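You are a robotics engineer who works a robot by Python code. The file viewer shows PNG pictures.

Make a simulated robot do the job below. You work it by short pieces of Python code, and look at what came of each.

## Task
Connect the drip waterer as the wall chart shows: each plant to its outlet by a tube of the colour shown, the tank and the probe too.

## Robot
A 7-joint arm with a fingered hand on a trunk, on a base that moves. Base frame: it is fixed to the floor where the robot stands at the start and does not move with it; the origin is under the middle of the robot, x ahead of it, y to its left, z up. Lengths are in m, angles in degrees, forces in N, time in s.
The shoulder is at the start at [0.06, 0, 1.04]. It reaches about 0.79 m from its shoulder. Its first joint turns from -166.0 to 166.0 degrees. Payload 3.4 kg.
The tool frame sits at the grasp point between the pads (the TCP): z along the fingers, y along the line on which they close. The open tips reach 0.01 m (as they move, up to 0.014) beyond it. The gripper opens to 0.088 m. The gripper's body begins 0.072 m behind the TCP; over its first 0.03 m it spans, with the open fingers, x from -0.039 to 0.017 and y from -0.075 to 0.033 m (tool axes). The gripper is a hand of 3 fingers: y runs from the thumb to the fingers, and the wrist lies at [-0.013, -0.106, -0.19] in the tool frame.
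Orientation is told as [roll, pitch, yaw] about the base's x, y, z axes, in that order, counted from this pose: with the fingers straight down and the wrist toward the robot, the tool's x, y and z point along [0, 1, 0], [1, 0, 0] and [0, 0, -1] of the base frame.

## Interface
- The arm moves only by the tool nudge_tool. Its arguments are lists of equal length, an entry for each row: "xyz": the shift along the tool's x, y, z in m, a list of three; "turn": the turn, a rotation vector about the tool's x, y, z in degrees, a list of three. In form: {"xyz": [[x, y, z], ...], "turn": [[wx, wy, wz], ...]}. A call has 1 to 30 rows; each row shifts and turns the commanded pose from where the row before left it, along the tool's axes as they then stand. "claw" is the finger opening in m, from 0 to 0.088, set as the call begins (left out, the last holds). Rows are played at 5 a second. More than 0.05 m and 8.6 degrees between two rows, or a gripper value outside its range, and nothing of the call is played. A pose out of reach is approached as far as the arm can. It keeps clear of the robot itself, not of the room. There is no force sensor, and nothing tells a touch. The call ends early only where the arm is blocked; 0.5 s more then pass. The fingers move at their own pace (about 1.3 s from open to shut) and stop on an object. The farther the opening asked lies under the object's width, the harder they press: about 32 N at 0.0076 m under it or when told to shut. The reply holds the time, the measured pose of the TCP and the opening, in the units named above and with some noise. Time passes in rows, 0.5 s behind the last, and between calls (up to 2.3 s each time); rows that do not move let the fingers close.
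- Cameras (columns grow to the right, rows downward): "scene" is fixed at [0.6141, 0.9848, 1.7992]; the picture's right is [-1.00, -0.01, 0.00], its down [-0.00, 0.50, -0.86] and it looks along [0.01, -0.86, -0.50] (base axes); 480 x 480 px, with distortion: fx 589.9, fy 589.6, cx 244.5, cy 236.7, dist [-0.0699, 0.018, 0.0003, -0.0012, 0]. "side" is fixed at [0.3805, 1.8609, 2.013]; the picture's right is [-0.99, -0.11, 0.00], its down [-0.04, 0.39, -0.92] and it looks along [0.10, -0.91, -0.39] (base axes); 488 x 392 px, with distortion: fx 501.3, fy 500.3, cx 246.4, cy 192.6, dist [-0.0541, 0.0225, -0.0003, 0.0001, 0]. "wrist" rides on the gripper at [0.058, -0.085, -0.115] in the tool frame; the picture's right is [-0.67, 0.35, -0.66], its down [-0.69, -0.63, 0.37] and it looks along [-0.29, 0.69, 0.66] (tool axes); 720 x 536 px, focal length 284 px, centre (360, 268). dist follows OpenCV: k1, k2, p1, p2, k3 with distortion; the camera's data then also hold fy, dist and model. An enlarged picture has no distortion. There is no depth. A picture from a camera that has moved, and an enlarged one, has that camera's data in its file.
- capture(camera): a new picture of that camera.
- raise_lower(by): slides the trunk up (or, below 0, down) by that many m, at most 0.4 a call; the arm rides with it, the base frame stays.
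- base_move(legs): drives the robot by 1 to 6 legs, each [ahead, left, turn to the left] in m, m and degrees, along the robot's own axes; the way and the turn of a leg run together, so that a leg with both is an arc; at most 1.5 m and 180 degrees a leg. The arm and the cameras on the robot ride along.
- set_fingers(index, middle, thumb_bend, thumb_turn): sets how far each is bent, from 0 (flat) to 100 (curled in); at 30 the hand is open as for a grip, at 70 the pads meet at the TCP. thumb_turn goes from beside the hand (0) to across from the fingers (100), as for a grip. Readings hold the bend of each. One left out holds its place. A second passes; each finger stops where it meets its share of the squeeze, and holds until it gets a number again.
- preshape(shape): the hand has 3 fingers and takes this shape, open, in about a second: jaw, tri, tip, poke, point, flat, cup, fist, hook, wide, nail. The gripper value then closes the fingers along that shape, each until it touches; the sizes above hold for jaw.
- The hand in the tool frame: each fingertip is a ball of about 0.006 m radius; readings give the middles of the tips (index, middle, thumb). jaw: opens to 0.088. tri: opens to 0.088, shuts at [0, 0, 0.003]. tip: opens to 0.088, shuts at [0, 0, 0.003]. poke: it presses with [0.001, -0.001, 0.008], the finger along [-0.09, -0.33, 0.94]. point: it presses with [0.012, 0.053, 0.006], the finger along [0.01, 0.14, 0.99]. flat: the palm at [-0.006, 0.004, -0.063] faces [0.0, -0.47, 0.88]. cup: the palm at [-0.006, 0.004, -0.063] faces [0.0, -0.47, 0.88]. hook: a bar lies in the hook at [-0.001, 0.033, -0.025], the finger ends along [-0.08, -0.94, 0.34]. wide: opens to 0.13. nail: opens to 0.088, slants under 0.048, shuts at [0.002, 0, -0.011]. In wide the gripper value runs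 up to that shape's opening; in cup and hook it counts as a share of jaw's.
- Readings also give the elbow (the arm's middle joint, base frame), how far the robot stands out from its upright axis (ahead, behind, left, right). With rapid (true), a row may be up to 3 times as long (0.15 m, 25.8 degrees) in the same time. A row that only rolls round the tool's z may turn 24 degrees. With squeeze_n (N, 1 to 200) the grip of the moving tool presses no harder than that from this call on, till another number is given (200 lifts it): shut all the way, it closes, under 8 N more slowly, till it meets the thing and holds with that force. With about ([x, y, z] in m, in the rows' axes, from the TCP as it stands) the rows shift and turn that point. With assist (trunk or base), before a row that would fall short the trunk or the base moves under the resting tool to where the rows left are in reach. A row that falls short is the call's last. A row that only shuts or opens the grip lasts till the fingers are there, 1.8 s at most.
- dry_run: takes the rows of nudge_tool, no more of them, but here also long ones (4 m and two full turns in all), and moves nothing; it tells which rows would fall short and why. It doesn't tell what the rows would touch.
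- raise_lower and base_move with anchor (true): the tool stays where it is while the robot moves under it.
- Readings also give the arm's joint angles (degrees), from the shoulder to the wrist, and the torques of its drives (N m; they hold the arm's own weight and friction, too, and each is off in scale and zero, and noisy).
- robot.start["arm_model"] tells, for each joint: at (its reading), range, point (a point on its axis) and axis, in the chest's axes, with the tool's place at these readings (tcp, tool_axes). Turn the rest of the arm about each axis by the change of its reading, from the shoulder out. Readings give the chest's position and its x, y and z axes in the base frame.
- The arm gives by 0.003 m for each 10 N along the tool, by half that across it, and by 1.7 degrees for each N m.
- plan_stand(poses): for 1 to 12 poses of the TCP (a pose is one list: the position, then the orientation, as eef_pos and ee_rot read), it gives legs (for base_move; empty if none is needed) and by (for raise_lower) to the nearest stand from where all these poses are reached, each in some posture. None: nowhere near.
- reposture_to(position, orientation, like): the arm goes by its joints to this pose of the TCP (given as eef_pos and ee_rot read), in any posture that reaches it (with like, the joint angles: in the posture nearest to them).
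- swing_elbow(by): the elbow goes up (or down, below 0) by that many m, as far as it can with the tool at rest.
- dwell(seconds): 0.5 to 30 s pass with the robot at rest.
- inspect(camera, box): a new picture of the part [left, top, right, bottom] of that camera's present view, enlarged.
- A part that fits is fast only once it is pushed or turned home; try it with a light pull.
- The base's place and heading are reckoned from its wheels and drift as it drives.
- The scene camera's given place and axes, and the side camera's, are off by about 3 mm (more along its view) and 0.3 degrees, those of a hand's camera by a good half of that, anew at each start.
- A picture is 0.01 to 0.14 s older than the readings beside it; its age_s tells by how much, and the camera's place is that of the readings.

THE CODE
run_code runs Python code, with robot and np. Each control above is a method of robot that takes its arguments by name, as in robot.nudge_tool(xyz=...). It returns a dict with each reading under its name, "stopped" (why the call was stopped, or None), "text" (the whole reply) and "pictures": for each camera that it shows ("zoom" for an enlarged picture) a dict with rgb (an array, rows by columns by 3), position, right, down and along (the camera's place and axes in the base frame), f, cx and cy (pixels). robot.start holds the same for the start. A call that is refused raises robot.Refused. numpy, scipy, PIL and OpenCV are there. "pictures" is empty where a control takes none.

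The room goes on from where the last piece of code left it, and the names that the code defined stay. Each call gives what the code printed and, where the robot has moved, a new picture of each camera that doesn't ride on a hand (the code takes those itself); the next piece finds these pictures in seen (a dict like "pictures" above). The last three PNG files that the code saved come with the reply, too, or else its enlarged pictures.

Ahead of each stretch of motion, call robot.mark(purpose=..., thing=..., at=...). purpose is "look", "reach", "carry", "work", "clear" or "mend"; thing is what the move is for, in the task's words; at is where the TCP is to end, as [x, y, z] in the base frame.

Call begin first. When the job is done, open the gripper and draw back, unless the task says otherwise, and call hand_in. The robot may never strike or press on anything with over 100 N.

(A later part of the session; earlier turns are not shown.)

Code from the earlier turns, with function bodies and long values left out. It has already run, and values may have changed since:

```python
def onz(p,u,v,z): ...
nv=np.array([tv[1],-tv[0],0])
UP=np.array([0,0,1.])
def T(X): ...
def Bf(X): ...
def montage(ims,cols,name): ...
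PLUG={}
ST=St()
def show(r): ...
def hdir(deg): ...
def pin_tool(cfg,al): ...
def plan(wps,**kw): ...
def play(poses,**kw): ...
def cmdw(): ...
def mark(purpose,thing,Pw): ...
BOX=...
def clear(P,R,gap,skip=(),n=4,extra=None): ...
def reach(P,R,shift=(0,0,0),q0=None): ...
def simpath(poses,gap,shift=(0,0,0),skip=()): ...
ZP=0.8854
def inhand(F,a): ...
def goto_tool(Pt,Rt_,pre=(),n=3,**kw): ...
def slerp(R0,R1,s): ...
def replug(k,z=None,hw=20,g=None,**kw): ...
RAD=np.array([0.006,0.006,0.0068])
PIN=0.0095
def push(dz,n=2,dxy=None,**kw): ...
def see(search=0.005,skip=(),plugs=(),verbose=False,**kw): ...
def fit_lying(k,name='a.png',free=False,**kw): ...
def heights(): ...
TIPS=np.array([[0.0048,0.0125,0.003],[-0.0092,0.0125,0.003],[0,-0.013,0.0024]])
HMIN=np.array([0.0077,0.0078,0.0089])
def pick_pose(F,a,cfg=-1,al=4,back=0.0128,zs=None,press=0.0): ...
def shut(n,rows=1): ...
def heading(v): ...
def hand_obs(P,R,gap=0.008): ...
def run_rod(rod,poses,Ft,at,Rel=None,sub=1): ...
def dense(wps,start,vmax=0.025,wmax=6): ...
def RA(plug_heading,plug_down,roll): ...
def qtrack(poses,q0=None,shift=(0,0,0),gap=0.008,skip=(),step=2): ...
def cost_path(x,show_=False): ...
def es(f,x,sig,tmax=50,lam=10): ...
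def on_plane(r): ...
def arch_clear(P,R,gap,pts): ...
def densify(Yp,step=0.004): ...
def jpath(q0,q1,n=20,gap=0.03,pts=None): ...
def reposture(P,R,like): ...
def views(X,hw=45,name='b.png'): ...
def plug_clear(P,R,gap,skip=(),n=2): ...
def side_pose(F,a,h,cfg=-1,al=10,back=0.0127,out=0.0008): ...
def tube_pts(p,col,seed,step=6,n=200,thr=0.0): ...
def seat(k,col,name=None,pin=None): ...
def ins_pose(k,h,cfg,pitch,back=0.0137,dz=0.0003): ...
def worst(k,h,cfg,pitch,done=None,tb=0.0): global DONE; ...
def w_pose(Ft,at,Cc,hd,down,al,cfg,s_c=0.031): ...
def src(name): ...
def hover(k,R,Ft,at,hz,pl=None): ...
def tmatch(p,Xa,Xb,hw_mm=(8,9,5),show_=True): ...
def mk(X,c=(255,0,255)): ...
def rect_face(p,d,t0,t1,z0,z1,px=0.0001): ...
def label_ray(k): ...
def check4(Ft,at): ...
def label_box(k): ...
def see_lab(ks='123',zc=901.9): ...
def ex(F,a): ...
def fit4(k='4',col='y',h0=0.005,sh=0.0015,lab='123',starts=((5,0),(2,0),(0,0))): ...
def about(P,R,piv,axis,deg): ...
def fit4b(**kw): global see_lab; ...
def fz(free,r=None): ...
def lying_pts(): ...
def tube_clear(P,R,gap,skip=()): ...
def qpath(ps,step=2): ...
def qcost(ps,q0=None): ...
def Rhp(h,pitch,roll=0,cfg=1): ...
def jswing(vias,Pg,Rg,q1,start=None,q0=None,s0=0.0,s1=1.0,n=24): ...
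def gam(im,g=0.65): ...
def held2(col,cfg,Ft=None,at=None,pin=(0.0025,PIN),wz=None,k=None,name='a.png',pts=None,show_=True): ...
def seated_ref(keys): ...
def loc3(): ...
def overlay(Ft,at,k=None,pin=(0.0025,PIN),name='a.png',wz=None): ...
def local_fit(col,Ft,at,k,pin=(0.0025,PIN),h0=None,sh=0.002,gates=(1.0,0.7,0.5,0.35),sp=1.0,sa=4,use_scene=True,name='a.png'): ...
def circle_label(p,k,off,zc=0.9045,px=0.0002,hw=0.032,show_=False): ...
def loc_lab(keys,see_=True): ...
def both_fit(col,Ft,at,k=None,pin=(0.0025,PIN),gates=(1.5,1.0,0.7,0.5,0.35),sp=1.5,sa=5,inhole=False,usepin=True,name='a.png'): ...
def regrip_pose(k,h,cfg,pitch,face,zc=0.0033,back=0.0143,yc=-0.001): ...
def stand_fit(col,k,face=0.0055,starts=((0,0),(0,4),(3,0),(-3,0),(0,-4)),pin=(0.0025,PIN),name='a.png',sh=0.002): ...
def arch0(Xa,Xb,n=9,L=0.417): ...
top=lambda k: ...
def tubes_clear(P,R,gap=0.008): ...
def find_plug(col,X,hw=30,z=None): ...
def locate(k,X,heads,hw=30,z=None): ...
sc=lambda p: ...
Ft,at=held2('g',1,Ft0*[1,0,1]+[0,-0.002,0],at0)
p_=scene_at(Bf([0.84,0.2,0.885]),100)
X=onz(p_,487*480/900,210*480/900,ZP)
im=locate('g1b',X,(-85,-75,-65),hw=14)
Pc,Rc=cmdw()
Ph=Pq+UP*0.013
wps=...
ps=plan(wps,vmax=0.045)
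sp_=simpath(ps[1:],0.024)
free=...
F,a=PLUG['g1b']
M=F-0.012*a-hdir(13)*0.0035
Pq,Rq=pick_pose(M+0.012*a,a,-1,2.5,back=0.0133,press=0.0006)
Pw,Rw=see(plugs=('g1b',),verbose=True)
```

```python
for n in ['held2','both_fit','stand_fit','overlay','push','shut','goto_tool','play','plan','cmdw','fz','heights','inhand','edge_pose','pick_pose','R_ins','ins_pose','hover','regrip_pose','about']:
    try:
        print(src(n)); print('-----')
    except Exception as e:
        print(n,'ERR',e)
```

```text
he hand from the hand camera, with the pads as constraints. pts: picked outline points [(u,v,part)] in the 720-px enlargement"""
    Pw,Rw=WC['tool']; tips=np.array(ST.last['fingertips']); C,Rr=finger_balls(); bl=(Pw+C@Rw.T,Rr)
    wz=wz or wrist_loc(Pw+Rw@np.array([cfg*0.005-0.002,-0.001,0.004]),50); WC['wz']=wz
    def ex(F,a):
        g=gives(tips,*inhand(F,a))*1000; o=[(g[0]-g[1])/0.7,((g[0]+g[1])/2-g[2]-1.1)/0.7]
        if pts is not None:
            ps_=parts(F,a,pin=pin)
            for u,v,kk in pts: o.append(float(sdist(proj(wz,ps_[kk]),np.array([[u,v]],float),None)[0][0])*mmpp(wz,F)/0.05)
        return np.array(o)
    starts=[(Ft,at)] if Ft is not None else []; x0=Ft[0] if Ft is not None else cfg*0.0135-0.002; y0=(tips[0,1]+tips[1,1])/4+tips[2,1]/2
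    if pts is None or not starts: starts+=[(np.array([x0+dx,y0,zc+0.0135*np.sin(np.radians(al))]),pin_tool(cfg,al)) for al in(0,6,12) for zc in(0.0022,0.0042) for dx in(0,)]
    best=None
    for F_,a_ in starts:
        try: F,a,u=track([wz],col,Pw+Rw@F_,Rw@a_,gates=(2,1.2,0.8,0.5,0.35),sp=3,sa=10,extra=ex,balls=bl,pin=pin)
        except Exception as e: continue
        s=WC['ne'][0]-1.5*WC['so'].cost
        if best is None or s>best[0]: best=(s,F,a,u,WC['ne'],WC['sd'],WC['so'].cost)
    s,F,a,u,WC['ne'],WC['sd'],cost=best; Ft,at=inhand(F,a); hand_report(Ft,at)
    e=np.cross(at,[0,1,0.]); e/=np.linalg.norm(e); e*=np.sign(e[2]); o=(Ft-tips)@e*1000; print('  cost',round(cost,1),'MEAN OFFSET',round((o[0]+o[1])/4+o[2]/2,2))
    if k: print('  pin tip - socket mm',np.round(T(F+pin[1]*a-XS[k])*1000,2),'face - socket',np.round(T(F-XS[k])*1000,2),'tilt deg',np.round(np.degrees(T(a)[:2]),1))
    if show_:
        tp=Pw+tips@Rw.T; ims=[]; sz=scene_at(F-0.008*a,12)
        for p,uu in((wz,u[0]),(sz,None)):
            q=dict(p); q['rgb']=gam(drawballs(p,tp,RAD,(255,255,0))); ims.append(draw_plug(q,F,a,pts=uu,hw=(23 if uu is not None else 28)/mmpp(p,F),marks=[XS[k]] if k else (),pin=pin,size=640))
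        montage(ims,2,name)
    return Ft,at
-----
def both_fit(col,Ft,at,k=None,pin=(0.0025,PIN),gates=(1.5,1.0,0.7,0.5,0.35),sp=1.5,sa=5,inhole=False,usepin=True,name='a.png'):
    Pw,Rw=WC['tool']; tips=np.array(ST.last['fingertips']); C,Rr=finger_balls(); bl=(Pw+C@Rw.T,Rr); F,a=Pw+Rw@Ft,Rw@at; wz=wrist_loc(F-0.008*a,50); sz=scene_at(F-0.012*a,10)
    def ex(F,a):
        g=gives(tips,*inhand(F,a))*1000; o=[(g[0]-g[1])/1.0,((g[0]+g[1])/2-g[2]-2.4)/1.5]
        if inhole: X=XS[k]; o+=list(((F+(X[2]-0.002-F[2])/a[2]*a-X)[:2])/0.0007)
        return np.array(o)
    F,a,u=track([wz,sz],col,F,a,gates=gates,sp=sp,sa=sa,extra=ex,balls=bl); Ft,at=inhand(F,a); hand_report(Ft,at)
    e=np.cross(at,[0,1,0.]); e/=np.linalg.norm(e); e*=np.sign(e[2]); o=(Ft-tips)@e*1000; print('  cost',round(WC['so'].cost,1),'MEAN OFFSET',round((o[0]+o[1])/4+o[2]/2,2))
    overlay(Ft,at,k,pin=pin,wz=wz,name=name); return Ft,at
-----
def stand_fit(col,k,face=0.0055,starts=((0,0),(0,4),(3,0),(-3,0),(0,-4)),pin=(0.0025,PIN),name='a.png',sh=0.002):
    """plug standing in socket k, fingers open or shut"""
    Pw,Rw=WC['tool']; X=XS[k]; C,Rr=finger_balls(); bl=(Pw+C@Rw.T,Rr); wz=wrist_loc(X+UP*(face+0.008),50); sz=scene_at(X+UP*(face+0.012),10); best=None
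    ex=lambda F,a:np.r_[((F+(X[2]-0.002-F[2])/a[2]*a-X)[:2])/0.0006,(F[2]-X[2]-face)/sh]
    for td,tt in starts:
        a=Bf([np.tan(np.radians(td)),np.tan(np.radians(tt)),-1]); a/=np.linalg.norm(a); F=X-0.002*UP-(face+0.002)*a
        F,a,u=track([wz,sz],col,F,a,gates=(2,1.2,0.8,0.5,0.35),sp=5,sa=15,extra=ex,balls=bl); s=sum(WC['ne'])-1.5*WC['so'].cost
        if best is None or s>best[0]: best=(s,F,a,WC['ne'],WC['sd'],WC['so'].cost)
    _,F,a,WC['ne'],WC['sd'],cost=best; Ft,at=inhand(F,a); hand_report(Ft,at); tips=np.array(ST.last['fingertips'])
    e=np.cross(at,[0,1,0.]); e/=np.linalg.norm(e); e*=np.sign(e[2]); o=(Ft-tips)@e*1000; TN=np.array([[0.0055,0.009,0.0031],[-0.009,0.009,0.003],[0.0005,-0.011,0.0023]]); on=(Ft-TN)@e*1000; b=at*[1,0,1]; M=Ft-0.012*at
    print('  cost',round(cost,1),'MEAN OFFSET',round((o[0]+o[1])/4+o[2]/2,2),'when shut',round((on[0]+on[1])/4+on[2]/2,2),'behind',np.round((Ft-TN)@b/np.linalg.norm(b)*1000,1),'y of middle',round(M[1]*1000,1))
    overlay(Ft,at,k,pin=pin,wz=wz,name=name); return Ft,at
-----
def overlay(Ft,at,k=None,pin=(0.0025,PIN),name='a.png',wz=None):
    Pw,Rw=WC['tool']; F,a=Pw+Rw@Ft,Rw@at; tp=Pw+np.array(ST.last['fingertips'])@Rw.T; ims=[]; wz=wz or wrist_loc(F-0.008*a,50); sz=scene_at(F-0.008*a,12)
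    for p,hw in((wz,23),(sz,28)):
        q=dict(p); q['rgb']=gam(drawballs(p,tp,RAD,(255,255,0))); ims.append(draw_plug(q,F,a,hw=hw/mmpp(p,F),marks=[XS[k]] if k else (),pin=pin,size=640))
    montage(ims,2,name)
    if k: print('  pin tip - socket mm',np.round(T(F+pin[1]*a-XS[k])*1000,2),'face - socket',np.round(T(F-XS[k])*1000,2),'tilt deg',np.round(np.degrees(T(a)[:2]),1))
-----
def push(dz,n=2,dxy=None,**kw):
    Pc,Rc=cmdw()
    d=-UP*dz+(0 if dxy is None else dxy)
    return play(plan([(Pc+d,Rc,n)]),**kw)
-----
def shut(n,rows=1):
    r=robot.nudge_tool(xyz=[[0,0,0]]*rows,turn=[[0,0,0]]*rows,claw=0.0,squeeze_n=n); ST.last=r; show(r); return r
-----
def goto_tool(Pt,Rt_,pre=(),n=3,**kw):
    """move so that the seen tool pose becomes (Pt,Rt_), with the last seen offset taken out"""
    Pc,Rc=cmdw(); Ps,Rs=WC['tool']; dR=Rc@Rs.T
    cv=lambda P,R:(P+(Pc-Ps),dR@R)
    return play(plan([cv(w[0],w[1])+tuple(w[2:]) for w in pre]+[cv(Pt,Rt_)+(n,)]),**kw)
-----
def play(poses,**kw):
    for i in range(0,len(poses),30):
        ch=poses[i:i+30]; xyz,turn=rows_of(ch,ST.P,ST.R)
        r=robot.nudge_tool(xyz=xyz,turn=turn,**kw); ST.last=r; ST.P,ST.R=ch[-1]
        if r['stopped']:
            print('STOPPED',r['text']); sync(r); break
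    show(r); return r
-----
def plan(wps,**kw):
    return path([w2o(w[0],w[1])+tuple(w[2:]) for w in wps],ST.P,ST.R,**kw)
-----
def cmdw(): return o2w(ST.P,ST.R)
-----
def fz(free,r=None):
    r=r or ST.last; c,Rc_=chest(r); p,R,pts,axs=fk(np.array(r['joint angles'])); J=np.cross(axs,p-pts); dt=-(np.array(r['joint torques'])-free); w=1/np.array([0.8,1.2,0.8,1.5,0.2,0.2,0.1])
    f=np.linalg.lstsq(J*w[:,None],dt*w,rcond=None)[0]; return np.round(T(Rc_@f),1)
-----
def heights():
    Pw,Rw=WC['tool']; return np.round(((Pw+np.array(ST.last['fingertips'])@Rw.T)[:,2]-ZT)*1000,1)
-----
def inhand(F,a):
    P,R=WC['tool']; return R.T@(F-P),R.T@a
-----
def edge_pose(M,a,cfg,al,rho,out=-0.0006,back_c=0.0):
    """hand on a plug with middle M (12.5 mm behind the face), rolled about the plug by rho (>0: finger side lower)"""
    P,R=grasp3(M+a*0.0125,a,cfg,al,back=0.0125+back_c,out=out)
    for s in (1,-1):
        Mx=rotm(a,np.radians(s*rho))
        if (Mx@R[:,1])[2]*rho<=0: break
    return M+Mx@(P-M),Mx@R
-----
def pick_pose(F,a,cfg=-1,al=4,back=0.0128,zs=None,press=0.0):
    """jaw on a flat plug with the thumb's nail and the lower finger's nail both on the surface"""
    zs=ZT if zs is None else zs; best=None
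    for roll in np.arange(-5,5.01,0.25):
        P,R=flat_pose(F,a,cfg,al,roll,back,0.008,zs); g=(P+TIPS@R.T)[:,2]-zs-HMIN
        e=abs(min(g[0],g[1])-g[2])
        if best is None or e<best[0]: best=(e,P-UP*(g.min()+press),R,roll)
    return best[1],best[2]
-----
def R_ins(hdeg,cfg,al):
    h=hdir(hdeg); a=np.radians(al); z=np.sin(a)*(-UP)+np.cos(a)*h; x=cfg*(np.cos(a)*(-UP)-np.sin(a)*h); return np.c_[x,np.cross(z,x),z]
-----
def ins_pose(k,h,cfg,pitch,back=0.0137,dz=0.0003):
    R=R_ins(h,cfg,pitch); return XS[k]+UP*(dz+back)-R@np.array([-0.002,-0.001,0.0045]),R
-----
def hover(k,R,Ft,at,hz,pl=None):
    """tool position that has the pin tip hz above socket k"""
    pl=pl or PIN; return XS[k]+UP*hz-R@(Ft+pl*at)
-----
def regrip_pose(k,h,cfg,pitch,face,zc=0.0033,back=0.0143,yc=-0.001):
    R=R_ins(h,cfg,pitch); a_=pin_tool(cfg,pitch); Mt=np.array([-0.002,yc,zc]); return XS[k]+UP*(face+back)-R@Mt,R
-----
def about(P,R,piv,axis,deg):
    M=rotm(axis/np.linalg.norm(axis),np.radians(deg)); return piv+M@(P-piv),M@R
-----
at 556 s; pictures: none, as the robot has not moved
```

```python
for n in ['see','hand_report','gives','worst','clear','plug_clear','tubes_clear','reach','postures','jswing','qcost','simpath','mark','show','sync','fit_lying','replug','locate','seat','loc_lab','see_lab','views','grasp3','flat_pose','pin_tool','tube_clear']:
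    try:
        print(src(n)); print('-----')
    except Exception as e:
        print(n,'ERR',e)
```

```text
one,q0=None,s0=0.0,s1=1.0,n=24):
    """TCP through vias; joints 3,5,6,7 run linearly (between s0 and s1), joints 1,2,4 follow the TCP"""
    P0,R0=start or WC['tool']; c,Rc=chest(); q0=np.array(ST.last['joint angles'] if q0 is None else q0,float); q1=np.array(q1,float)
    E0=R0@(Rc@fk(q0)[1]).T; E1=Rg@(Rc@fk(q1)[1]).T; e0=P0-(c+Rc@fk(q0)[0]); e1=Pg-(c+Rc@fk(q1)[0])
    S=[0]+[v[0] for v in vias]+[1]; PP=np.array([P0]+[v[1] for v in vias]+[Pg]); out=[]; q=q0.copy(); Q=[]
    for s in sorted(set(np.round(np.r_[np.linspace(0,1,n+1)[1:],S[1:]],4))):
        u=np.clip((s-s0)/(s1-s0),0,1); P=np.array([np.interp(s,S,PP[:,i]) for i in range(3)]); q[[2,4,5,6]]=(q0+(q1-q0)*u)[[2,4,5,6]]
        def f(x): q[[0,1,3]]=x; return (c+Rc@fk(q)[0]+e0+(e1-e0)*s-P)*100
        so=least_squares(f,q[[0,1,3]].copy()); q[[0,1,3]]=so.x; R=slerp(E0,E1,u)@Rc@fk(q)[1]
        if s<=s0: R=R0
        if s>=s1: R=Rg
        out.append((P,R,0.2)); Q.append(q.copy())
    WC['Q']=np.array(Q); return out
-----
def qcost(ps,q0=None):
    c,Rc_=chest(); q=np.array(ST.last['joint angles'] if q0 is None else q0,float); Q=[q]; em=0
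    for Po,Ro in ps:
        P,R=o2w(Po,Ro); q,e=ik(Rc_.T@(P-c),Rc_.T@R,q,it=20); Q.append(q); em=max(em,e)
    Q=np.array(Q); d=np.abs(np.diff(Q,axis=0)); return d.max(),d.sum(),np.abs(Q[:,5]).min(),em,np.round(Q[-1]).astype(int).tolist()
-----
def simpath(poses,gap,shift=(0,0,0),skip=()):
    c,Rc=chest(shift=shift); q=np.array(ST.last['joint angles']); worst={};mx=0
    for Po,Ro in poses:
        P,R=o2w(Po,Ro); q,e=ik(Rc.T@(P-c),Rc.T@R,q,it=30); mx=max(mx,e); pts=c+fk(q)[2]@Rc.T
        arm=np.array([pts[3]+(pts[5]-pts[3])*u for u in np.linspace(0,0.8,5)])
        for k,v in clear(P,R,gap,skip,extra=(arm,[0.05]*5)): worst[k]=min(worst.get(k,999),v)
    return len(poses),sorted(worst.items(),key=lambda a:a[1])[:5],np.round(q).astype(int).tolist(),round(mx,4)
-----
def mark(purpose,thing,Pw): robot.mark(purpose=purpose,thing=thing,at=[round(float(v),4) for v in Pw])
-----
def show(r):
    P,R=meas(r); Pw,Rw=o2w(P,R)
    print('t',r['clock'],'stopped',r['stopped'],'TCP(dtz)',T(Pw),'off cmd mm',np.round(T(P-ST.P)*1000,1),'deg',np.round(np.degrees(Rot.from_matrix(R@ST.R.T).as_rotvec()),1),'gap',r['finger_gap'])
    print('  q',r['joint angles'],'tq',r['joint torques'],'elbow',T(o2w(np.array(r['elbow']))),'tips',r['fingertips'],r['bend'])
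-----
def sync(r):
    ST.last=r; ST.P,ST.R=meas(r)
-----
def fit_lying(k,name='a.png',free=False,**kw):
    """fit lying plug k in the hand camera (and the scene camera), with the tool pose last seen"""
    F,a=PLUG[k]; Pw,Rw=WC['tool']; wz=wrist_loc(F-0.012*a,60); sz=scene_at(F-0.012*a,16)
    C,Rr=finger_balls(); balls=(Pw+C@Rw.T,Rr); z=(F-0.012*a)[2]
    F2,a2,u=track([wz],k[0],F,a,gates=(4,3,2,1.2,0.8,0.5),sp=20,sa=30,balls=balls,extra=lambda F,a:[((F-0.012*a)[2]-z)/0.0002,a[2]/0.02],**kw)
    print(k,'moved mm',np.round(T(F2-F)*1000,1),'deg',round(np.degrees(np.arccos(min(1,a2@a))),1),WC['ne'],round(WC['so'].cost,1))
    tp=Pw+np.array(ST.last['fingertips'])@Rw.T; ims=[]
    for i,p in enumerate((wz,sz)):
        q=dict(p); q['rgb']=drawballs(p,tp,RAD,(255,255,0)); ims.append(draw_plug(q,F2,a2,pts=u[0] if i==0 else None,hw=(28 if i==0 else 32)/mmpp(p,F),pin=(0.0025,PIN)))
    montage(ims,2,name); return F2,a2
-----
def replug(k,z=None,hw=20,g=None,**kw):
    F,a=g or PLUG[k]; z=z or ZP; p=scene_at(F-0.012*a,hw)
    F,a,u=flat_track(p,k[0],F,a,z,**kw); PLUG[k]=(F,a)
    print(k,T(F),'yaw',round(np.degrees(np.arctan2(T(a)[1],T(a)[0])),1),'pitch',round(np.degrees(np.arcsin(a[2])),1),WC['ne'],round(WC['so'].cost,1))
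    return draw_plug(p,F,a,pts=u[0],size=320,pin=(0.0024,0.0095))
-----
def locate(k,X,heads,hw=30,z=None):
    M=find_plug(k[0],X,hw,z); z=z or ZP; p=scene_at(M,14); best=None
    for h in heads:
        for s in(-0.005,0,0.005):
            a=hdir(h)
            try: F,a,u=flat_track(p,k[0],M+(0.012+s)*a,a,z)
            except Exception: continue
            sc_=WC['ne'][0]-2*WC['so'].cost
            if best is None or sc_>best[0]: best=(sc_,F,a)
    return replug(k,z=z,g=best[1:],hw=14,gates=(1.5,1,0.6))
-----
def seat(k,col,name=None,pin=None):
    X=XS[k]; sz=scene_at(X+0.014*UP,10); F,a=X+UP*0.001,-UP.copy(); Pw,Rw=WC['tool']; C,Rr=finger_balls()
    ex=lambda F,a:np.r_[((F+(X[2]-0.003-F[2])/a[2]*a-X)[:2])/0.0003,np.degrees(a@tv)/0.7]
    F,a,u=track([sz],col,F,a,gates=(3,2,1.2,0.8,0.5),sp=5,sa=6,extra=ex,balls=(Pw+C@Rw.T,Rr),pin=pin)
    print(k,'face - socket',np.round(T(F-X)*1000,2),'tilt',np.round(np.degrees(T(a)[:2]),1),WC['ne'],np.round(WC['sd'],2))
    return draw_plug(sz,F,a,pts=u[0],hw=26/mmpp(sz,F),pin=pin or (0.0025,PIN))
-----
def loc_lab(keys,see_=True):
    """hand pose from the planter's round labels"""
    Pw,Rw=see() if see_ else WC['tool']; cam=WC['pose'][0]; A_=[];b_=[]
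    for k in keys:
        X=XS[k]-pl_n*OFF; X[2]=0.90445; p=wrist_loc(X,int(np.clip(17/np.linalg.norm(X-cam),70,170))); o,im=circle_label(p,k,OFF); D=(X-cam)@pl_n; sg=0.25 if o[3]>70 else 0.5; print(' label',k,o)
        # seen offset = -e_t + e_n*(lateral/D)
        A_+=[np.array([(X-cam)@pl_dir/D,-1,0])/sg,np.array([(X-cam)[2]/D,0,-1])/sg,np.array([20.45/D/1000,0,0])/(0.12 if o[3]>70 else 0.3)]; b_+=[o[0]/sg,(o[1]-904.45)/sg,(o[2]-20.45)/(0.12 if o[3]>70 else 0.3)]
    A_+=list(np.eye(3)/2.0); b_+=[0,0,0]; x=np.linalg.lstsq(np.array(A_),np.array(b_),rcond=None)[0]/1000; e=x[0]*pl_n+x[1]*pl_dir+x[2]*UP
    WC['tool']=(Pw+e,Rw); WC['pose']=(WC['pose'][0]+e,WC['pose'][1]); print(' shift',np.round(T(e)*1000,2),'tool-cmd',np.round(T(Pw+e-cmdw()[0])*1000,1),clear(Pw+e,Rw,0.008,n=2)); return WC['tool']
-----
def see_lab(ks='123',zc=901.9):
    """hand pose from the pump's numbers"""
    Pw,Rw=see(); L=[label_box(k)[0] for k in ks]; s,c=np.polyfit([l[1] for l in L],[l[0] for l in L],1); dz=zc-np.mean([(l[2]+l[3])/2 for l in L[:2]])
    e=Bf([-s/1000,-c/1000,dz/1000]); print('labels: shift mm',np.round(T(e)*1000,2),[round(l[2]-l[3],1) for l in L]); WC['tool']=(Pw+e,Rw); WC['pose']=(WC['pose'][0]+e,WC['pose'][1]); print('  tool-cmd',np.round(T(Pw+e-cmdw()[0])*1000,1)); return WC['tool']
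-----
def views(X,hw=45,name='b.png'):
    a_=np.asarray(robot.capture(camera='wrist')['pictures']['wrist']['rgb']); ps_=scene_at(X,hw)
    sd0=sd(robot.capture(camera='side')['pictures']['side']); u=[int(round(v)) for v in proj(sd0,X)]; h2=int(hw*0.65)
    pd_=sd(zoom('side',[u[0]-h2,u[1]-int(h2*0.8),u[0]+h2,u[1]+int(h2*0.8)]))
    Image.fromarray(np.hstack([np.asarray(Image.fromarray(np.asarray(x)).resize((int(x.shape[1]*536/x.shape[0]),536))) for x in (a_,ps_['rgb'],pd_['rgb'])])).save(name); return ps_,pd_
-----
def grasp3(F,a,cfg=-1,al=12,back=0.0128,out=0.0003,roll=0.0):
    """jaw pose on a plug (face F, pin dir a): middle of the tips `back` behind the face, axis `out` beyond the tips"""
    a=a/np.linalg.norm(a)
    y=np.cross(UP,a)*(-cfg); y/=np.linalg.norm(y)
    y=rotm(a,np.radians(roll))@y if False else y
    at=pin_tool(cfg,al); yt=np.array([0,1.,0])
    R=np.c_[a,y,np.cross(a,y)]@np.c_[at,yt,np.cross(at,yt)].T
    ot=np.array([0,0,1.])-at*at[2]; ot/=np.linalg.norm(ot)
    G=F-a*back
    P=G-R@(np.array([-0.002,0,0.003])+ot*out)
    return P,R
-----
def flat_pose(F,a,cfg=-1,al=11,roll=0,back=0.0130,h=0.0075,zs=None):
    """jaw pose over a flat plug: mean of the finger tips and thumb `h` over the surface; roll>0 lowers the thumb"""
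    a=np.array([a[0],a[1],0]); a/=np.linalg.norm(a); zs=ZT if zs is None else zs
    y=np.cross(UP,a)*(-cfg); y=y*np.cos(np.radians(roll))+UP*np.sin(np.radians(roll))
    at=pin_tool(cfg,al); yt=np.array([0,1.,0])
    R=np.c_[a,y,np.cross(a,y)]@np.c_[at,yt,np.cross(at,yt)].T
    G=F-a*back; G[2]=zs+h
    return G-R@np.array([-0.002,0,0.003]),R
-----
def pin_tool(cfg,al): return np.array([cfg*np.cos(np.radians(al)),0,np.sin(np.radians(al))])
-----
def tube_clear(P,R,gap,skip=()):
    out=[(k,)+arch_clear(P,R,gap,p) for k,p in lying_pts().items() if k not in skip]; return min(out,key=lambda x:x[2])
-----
at 556 s; pictures: none, as the robot has not moved
```

```python
import PIL.Image as Image
r=robot.capture(camera='scene'); Image.fromarray(r['pictures']['scene']['rgb']).resize((960,960),Image.LANCZOS).save('s.png')
r=robot.capture(camera='wrist'); Image.fromarray(r['pictures']['wrist']['rgb']).save('w.png')
print(r['text'])
print({k:(np.round(T(v[0]),4),round(heading(v[1]),1)) for k,v in PLUG.items()})
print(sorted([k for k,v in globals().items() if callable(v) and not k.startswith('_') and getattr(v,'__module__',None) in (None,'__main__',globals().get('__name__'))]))
```

```text
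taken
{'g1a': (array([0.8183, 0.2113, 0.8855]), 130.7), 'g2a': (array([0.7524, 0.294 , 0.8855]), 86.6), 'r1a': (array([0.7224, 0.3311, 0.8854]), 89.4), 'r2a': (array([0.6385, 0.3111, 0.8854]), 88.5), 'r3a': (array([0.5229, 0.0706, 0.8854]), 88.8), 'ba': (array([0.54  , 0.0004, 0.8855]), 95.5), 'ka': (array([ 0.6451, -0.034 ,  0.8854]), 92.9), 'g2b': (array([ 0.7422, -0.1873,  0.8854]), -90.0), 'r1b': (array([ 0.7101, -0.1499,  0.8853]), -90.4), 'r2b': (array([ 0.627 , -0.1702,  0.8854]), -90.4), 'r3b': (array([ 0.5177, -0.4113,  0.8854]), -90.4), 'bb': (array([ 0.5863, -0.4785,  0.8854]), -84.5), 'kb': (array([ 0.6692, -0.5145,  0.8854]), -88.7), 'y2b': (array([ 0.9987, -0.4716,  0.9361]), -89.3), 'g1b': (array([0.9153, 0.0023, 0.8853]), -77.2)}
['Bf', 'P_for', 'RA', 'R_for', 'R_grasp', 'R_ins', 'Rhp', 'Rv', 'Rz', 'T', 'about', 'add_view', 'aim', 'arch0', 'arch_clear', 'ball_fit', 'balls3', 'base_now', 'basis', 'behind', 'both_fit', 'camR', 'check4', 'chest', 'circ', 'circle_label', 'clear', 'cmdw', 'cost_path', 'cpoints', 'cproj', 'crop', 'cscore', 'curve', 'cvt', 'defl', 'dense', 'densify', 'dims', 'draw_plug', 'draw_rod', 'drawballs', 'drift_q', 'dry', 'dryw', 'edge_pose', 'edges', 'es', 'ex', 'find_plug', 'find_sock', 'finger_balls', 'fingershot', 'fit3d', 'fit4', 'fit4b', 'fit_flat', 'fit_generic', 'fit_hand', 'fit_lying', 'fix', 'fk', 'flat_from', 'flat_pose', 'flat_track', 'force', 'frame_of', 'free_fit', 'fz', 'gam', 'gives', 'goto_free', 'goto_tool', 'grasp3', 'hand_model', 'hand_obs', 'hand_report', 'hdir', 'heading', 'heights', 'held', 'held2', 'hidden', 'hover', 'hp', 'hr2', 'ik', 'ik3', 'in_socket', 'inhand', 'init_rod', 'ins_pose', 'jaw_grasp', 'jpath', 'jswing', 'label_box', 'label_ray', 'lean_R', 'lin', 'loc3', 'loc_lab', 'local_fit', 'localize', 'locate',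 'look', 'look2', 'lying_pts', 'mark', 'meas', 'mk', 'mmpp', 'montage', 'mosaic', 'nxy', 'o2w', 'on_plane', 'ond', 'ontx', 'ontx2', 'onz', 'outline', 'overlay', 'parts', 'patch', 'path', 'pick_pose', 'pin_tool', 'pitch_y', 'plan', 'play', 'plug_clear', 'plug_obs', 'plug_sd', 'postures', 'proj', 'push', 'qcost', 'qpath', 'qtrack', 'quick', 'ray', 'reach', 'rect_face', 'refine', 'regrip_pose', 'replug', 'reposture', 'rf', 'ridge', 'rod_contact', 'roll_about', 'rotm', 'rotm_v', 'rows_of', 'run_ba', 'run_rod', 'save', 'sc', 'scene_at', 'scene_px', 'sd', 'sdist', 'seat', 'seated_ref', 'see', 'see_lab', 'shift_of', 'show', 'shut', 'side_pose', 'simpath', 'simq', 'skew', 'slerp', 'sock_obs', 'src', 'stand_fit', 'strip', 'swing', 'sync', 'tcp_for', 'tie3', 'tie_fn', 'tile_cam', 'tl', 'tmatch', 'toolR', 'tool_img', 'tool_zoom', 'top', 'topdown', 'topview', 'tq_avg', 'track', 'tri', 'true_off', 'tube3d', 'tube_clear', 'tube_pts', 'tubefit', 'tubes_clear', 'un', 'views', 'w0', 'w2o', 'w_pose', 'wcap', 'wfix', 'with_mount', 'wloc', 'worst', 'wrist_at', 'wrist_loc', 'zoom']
at 556 s; pictures: s.png, w.png
```

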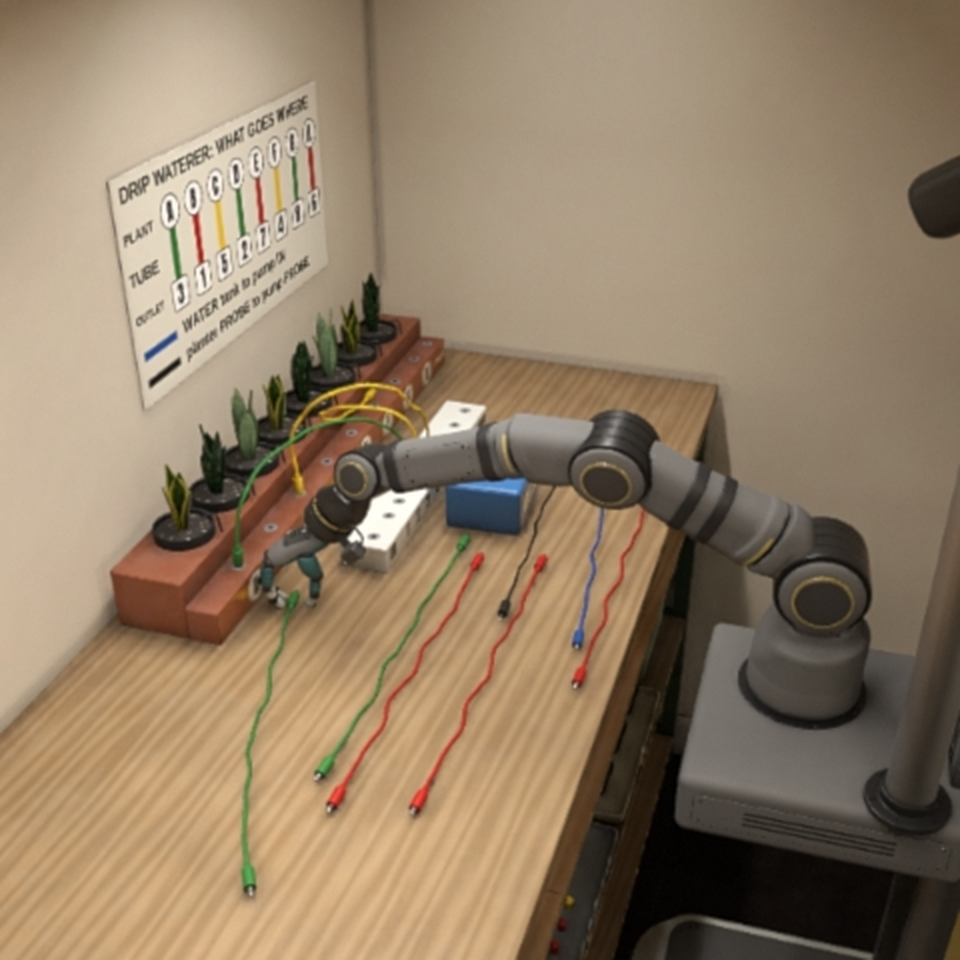

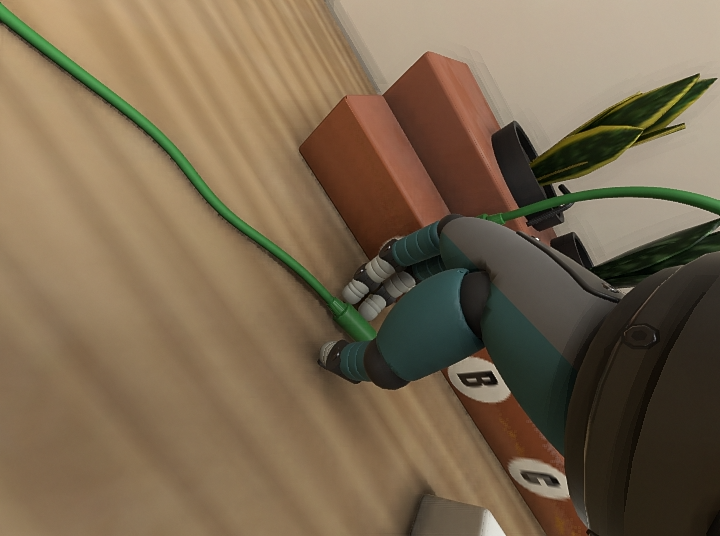

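```python
for n in ['see','hand_report','gives','worst','clear','plug_clear','tubes_clear','reach','postures','path']:
    try:
        print(src(n)); print('-----')
    except Exception as e:
        print(n,'ERR',e)
print(BOX if len(str(BOX))<2500 else list(BOX))
print(TIPS,HMIN,RAD,PIN)
show(ST.last); print(heights()); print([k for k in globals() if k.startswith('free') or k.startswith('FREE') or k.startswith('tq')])
```

```text
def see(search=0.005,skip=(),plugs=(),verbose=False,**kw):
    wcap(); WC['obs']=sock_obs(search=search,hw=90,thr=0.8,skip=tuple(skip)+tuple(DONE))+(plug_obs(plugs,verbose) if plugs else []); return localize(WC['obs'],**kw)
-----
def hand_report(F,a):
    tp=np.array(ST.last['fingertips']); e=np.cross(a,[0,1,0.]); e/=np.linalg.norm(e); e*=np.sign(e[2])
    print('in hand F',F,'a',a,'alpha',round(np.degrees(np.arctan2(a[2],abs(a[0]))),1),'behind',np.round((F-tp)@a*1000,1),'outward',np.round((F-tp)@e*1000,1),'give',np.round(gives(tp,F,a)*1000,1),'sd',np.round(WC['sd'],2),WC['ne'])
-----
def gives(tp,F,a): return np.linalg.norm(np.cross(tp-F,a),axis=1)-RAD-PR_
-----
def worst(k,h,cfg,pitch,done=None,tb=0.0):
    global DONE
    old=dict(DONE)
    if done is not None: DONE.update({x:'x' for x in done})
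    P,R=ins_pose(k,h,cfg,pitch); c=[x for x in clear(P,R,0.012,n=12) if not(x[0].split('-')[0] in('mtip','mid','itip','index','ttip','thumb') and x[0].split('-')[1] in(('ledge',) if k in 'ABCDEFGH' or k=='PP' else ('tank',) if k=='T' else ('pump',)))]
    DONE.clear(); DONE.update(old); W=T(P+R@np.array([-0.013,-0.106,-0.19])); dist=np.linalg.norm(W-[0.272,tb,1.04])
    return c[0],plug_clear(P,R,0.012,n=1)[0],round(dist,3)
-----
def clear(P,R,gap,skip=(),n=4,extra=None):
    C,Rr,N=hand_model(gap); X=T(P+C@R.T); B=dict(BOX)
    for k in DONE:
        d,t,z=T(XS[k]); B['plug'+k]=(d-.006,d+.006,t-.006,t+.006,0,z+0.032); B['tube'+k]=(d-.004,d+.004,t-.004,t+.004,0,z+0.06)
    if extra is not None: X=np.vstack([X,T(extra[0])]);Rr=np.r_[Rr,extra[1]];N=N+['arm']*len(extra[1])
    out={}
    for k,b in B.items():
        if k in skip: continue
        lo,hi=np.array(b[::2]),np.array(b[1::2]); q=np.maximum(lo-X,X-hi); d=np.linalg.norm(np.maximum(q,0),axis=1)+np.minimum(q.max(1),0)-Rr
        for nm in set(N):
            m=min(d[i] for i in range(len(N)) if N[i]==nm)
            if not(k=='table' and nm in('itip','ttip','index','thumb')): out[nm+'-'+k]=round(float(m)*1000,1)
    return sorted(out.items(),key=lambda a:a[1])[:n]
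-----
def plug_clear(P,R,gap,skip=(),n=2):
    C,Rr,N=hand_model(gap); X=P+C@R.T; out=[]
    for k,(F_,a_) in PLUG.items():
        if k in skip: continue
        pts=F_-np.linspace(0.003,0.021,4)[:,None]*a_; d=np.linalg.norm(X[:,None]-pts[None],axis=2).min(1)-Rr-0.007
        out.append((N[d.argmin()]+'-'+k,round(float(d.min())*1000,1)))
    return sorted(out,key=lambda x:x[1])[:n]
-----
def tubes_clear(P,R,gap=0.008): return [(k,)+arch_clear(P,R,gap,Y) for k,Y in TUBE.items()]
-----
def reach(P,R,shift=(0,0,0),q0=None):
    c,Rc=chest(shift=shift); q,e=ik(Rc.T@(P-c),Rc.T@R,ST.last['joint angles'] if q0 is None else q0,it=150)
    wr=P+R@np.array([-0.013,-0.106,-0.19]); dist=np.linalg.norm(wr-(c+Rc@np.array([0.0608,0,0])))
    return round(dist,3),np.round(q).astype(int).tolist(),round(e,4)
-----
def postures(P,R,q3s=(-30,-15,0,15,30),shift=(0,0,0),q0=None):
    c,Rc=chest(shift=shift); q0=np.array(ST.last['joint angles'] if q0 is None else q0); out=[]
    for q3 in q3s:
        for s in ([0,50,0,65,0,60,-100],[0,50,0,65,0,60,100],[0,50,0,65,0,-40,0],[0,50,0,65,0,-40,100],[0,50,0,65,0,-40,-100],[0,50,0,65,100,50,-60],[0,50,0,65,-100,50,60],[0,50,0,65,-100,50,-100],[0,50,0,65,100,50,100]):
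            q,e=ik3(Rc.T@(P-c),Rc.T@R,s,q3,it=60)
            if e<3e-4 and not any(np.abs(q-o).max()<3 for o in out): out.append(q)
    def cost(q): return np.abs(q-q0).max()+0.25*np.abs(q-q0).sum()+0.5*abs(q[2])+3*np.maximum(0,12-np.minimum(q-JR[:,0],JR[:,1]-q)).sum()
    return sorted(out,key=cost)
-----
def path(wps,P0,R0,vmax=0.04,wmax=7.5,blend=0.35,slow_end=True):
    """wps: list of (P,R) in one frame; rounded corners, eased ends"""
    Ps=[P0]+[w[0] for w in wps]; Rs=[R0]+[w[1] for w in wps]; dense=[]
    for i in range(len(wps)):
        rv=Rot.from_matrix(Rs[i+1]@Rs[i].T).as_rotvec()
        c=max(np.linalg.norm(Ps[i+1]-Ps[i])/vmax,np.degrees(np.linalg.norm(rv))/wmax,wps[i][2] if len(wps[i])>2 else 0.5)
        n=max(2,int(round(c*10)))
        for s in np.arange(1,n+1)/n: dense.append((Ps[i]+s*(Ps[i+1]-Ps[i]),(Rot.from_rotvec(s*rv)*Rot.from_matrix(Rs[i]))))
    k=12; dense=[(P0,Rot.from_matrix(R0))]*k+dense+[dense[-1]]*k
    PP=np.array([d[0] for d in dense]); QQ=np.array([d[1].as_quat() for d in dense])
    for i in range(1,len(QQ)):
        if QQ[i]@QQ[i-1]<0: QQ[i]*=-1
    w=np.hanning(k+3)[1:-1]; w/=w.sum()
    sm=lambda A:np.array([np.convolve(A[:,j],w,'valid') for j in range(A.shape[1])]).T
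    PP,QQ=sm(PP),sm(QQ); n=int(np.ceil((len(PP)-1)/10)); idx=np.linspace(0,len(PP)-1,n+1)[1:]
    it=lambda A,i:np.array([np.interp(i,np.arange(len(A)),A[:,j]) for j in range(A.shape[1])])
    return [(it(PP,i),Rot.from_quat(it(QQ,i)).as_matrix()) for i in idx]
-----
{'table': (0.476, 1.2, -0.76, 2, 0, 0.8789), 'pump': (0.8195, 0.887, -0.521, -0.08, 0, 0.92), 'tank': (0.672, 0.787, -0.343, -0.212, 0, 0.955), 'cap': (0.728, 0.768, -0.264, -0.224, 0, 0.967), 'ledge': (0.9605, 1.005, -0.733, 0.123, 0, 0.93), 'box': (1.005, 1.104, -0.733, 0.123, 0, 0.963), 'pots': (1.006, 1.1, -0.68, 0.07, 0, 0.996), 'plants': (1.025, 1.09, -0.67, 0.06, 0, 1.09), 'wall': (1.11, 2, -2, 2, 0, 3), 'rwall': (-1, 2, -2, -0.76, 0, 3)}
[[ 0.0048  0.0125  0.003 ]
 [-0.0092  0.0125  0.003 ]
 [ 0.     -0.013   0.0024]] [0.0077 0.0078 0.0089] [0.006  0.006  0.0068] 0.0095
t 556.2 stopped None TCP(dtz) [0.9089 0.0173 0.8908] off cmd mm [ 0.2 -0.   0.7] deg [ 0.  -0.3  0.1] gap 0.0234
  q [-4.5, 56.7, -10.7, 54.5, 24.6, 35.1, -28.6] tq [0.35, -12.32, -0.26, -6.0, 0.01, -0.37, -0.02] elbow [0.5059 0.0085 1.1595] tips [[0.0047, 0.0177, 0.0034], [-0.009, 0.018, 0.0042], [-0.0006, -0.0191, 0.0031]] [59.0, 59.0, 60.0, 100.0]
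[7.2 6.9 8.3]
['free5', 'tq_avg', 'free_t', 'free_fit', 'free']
at 556 s; pictures: none, as the robot has not moved
```

```python
print(src('tq_avg'))
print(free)
r=push(0.0008,n=1,dxy=hdir(-77)*0.0014); print(fz(free))
see(); print(heights())
```

```text
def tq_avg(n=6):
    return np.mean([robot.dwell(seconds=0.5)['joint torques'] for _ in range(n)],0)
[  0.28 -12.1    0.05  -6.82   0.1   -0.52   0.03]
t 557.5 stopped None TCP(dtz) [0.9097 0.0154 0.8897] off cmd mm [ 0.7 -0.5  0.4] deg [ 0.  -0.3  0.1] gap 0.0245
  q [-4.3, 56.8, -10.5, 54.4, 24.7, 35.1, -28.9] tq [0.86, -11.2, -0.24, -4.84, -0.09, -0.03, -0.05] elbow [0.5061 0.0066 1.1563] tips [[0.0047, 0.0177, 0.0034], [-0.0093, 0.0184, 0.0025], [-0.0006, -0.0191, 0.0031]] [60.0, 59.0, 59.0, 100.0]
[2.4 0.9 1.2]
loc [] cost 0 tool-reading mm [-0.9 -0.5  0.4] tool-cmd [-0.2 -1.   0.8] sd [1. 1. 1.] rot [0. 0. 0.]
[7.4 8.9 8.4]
at 558 s; pictures: scene, side, 2939_zoom.png
```

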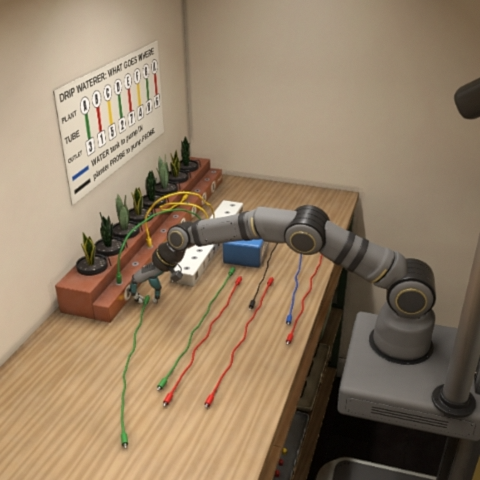

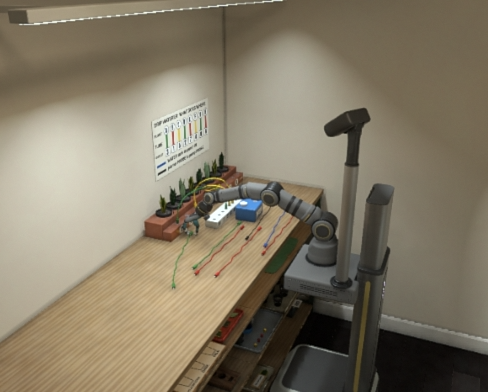

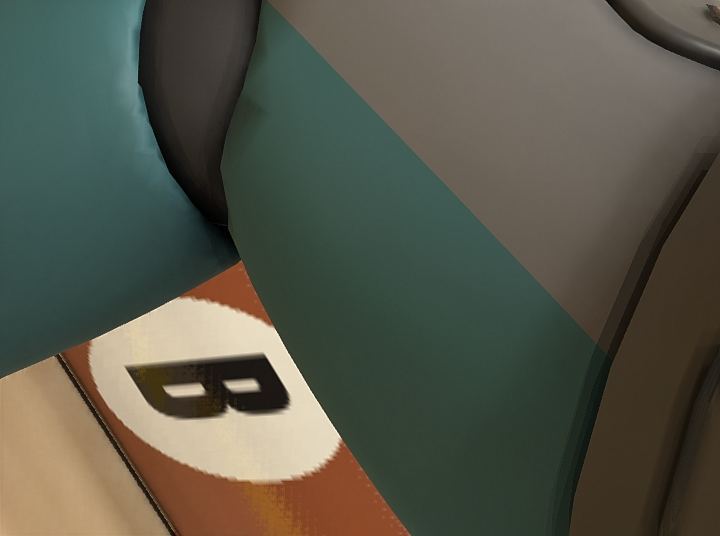

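```python
r=shut(7); print(fz(free)); r=shut(12); print(fz(free))
loc_lab('BC'); print(heights())
Ft,at=held2('g',-1,np.array([-0.0155,0.0,0.0055]),pin_tool(-1,6))
```

```text
t 558.4 stopped None TCP(dtz) [0.9093 0.0154 0.8924] off cmd mm [ 0.3 -0.5  3.1] deg [ 0.  -0.6  0.1] gap 0.0043
  q [-4.3, 56.6, -10.5, 54.4, 24.7, 35.0, -28.9] tq [0.31, -9.27, -0.3, -3.6, -0.23, 0.96, 0.0] elbow [0.5067 0.0086 1.1581] tips [[0.0042, 0.0116, 0.0048], [-0.0092, 0.0083, 0.0047], [0.0004, -0.0111, 0.0037]] [62.0, 65.0, 67.0, 100.0]
[6.6 0.5 2.9]
t 558.8 stopped None TCP(dtz) [0.9083 0.0146 0.8913] off cmd mm [-0.7 -1.3  2. ] deg [ 0.  -0.5  0.1] gap 0.0059
  q [-4.3, 56.7, -10.5, 54.5, 24.7, 35.0, -28.9] tq [0.57, -10.42, -0.29, -4.18, -0.16, 0.33, -0.02] elbow [0.5078 0.0081 1.1591] tips [[0.0046, 0.0092, 0.004], [-0.0093, 0.0085, 0.005], [0.0004, -0.0111, 0.0037]] [65.0, 67.0, 67.0, 100.0]
[3.8 0.7 2.1]
loc [] cost 0 tool-reading mm [-0.3 -0.2 -0.3] tool-cmd [-0.9 -1.6  1.6] sd [1. 1. 1.] rot [0. 0. 0.]
 label B [ -2.93 905.04  20.53  62.  ]
 label C [ -3.11 905.05  20.43  72.  ]
 shift [ 0.35  2.56 -0.82] tool-cmd [-0.6  1.   0.8] [('mtip-table', 1.9), ('mid-ledge', 5.3)]
[7.  6.6 7.7]
in hand F [-0.0149 -0.003   0.0046] a [-0.9966 -0.0683  0.0463] alpha 2.7 behind [20.3  6.3 14.7] outward [-0.3 -0.7  0.2] give [-1.6 -1.4 -4.2] sd [0.27 0.22 0.38 1.65 2.11] [69]
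  cost 2.1 MEAN OFFSET -0.18
at 559 s; pictures: scene, side, a.png
```

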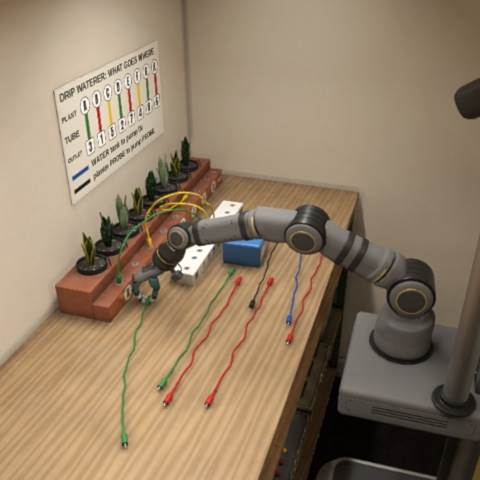

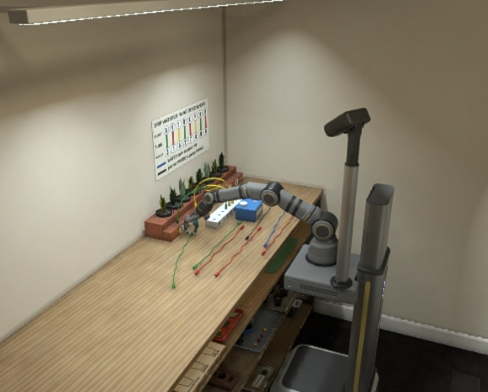

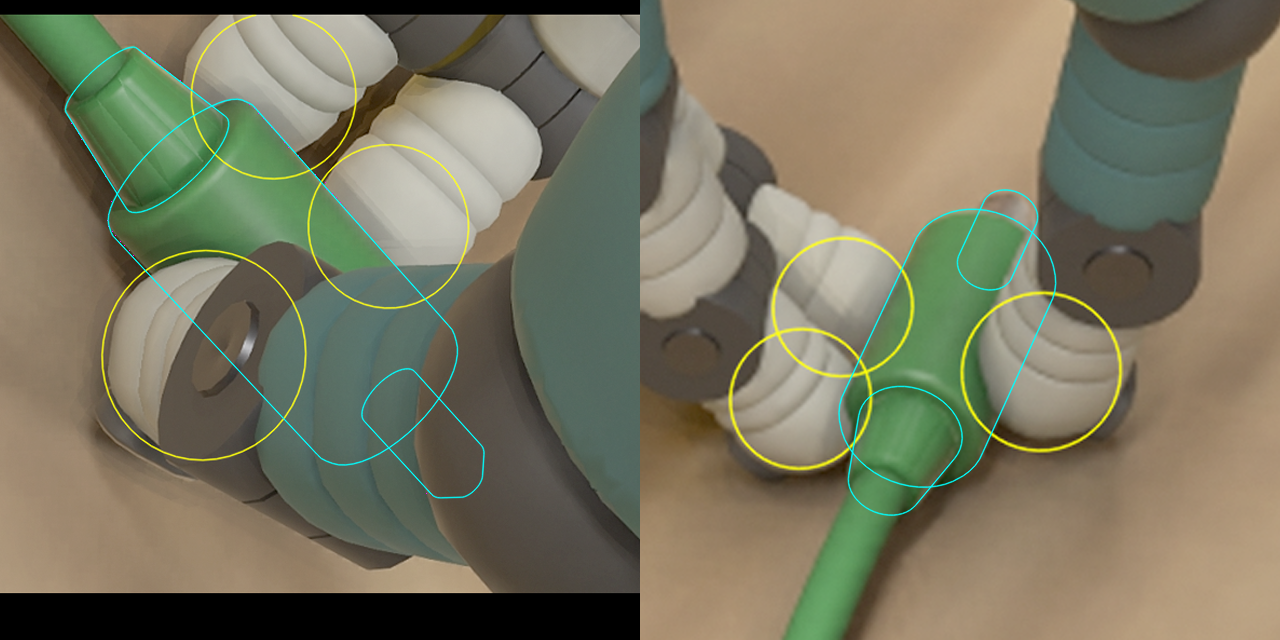

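```python
Pg,Rg=ins_pose('D',-13,-1,9,dz=0.016)
mark('carry','green tube plug to plant D',Pg)
Pc,Rc=cmdw()
r=play(plan([(Pc+UP*0.012,Rc,1.5),(Pc+Bf([-0.012,-0.012,0.045]),Rc,2)]),claw=0.0,squeeze_n=14); free=np.array(r['joint torques'])
loc_lab('BC')
Ft,at=held2('g',-1,Ft,at)
```

```text
t 560.3 stopped None TCP(dtz) [0.8976 0.0052 0.934 ] off cmd mm [ 0.6  1.2 -0.3] deg [ 0.  -0.3  0.1] gap 0.0058
  q [-5.3, 50.2, -14.2, 58.0, 27.4, 39.2, -30.8] tq [0.46, -12.53, -0.59, -7.6, 0.04, -0.35, 0.09] elbow [0.4925 0.0098 1.1834] tips [[0.0046, 0.0092, 0.004], [-0.0093, 0.0085, 0.005], [-0.0002, -0.0106, 0.0023]] [66.0, 67.0, 67.0, 100.0]
loc ['D'] cost 0.0 tool-reading mm [-0.6 -0.7 -0.6] tool-cmd [-0.   0.6 -1. ] sd [0.86 1.42 0.89] rot [ 0.   -0.    0.03]
 label B [ -1.   904.75  20.38  36.  ]
 label C [ -0.46 904.69  20.36  89.  ]
 shift [-0.55  1.24  0.24] tool-cmd [-0.6  1.8 -0.8] [('mid-ledge', 29.4), ('mid-plugA', 34.7)]
in hand F [-0.0158 -0.0028  0.0046] a [-0.9965 -0.0659  0.051 ] alpha 2.9 behind [21.2  7.2 15.2] outward [-0.4 -0.7  1.5] give [-1.9 -1.6 -4.3] sd [0.27 0.27 0.37 1.61 2.1 ] [65]
  cost 3.6 MEAN OFFSET 0.49
at 560 s; pictures: scene, side, a.png
```

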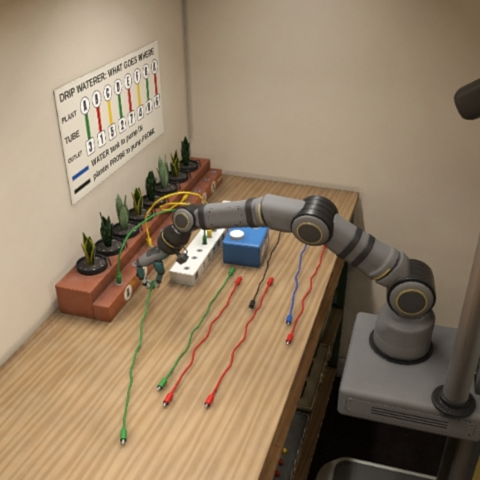

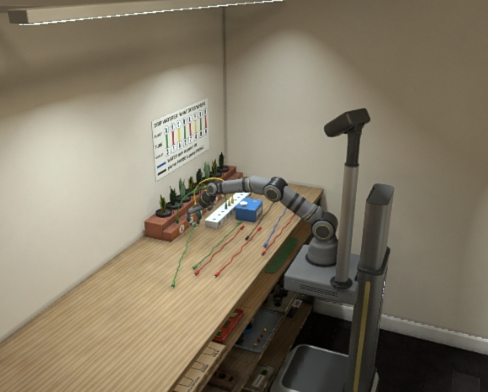

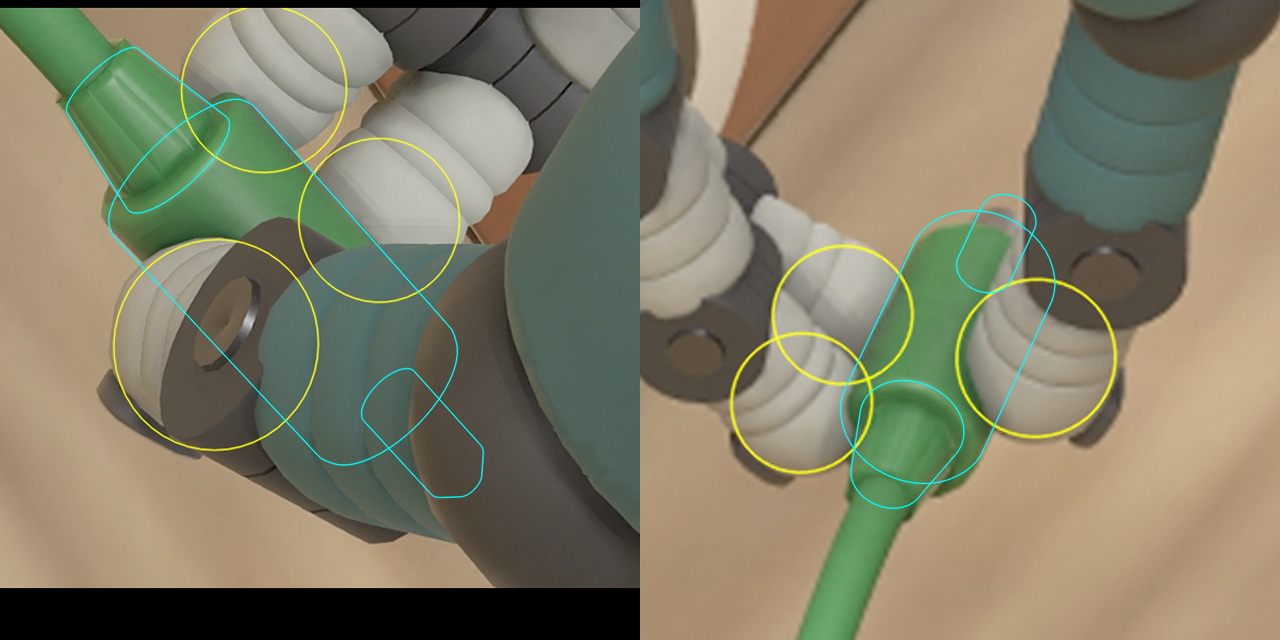

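```python
Ft,at=both_fit('g',Ft+[0.0005,0,0.0008],pin_tool(-1,4),gates=(2,1.5,1.0,0.7,0.5,0.35),sp=3,sa=10)
```

```text
in hand F [-0.0153 -0.0022  0.0059] a [-0.9941 -0.045   0.0986] alpha 5.7 behind [20.5  6.5 15. ] outward [-0.1  0.3  2.1] give [-2.1 -2.1 -3.9] sd [0.16 0.21 0.25 0.73 1.14] [63, 38]
  cost 7.6 MEAN OFFSET 1.11
at 560 s; pictures: a.png
```

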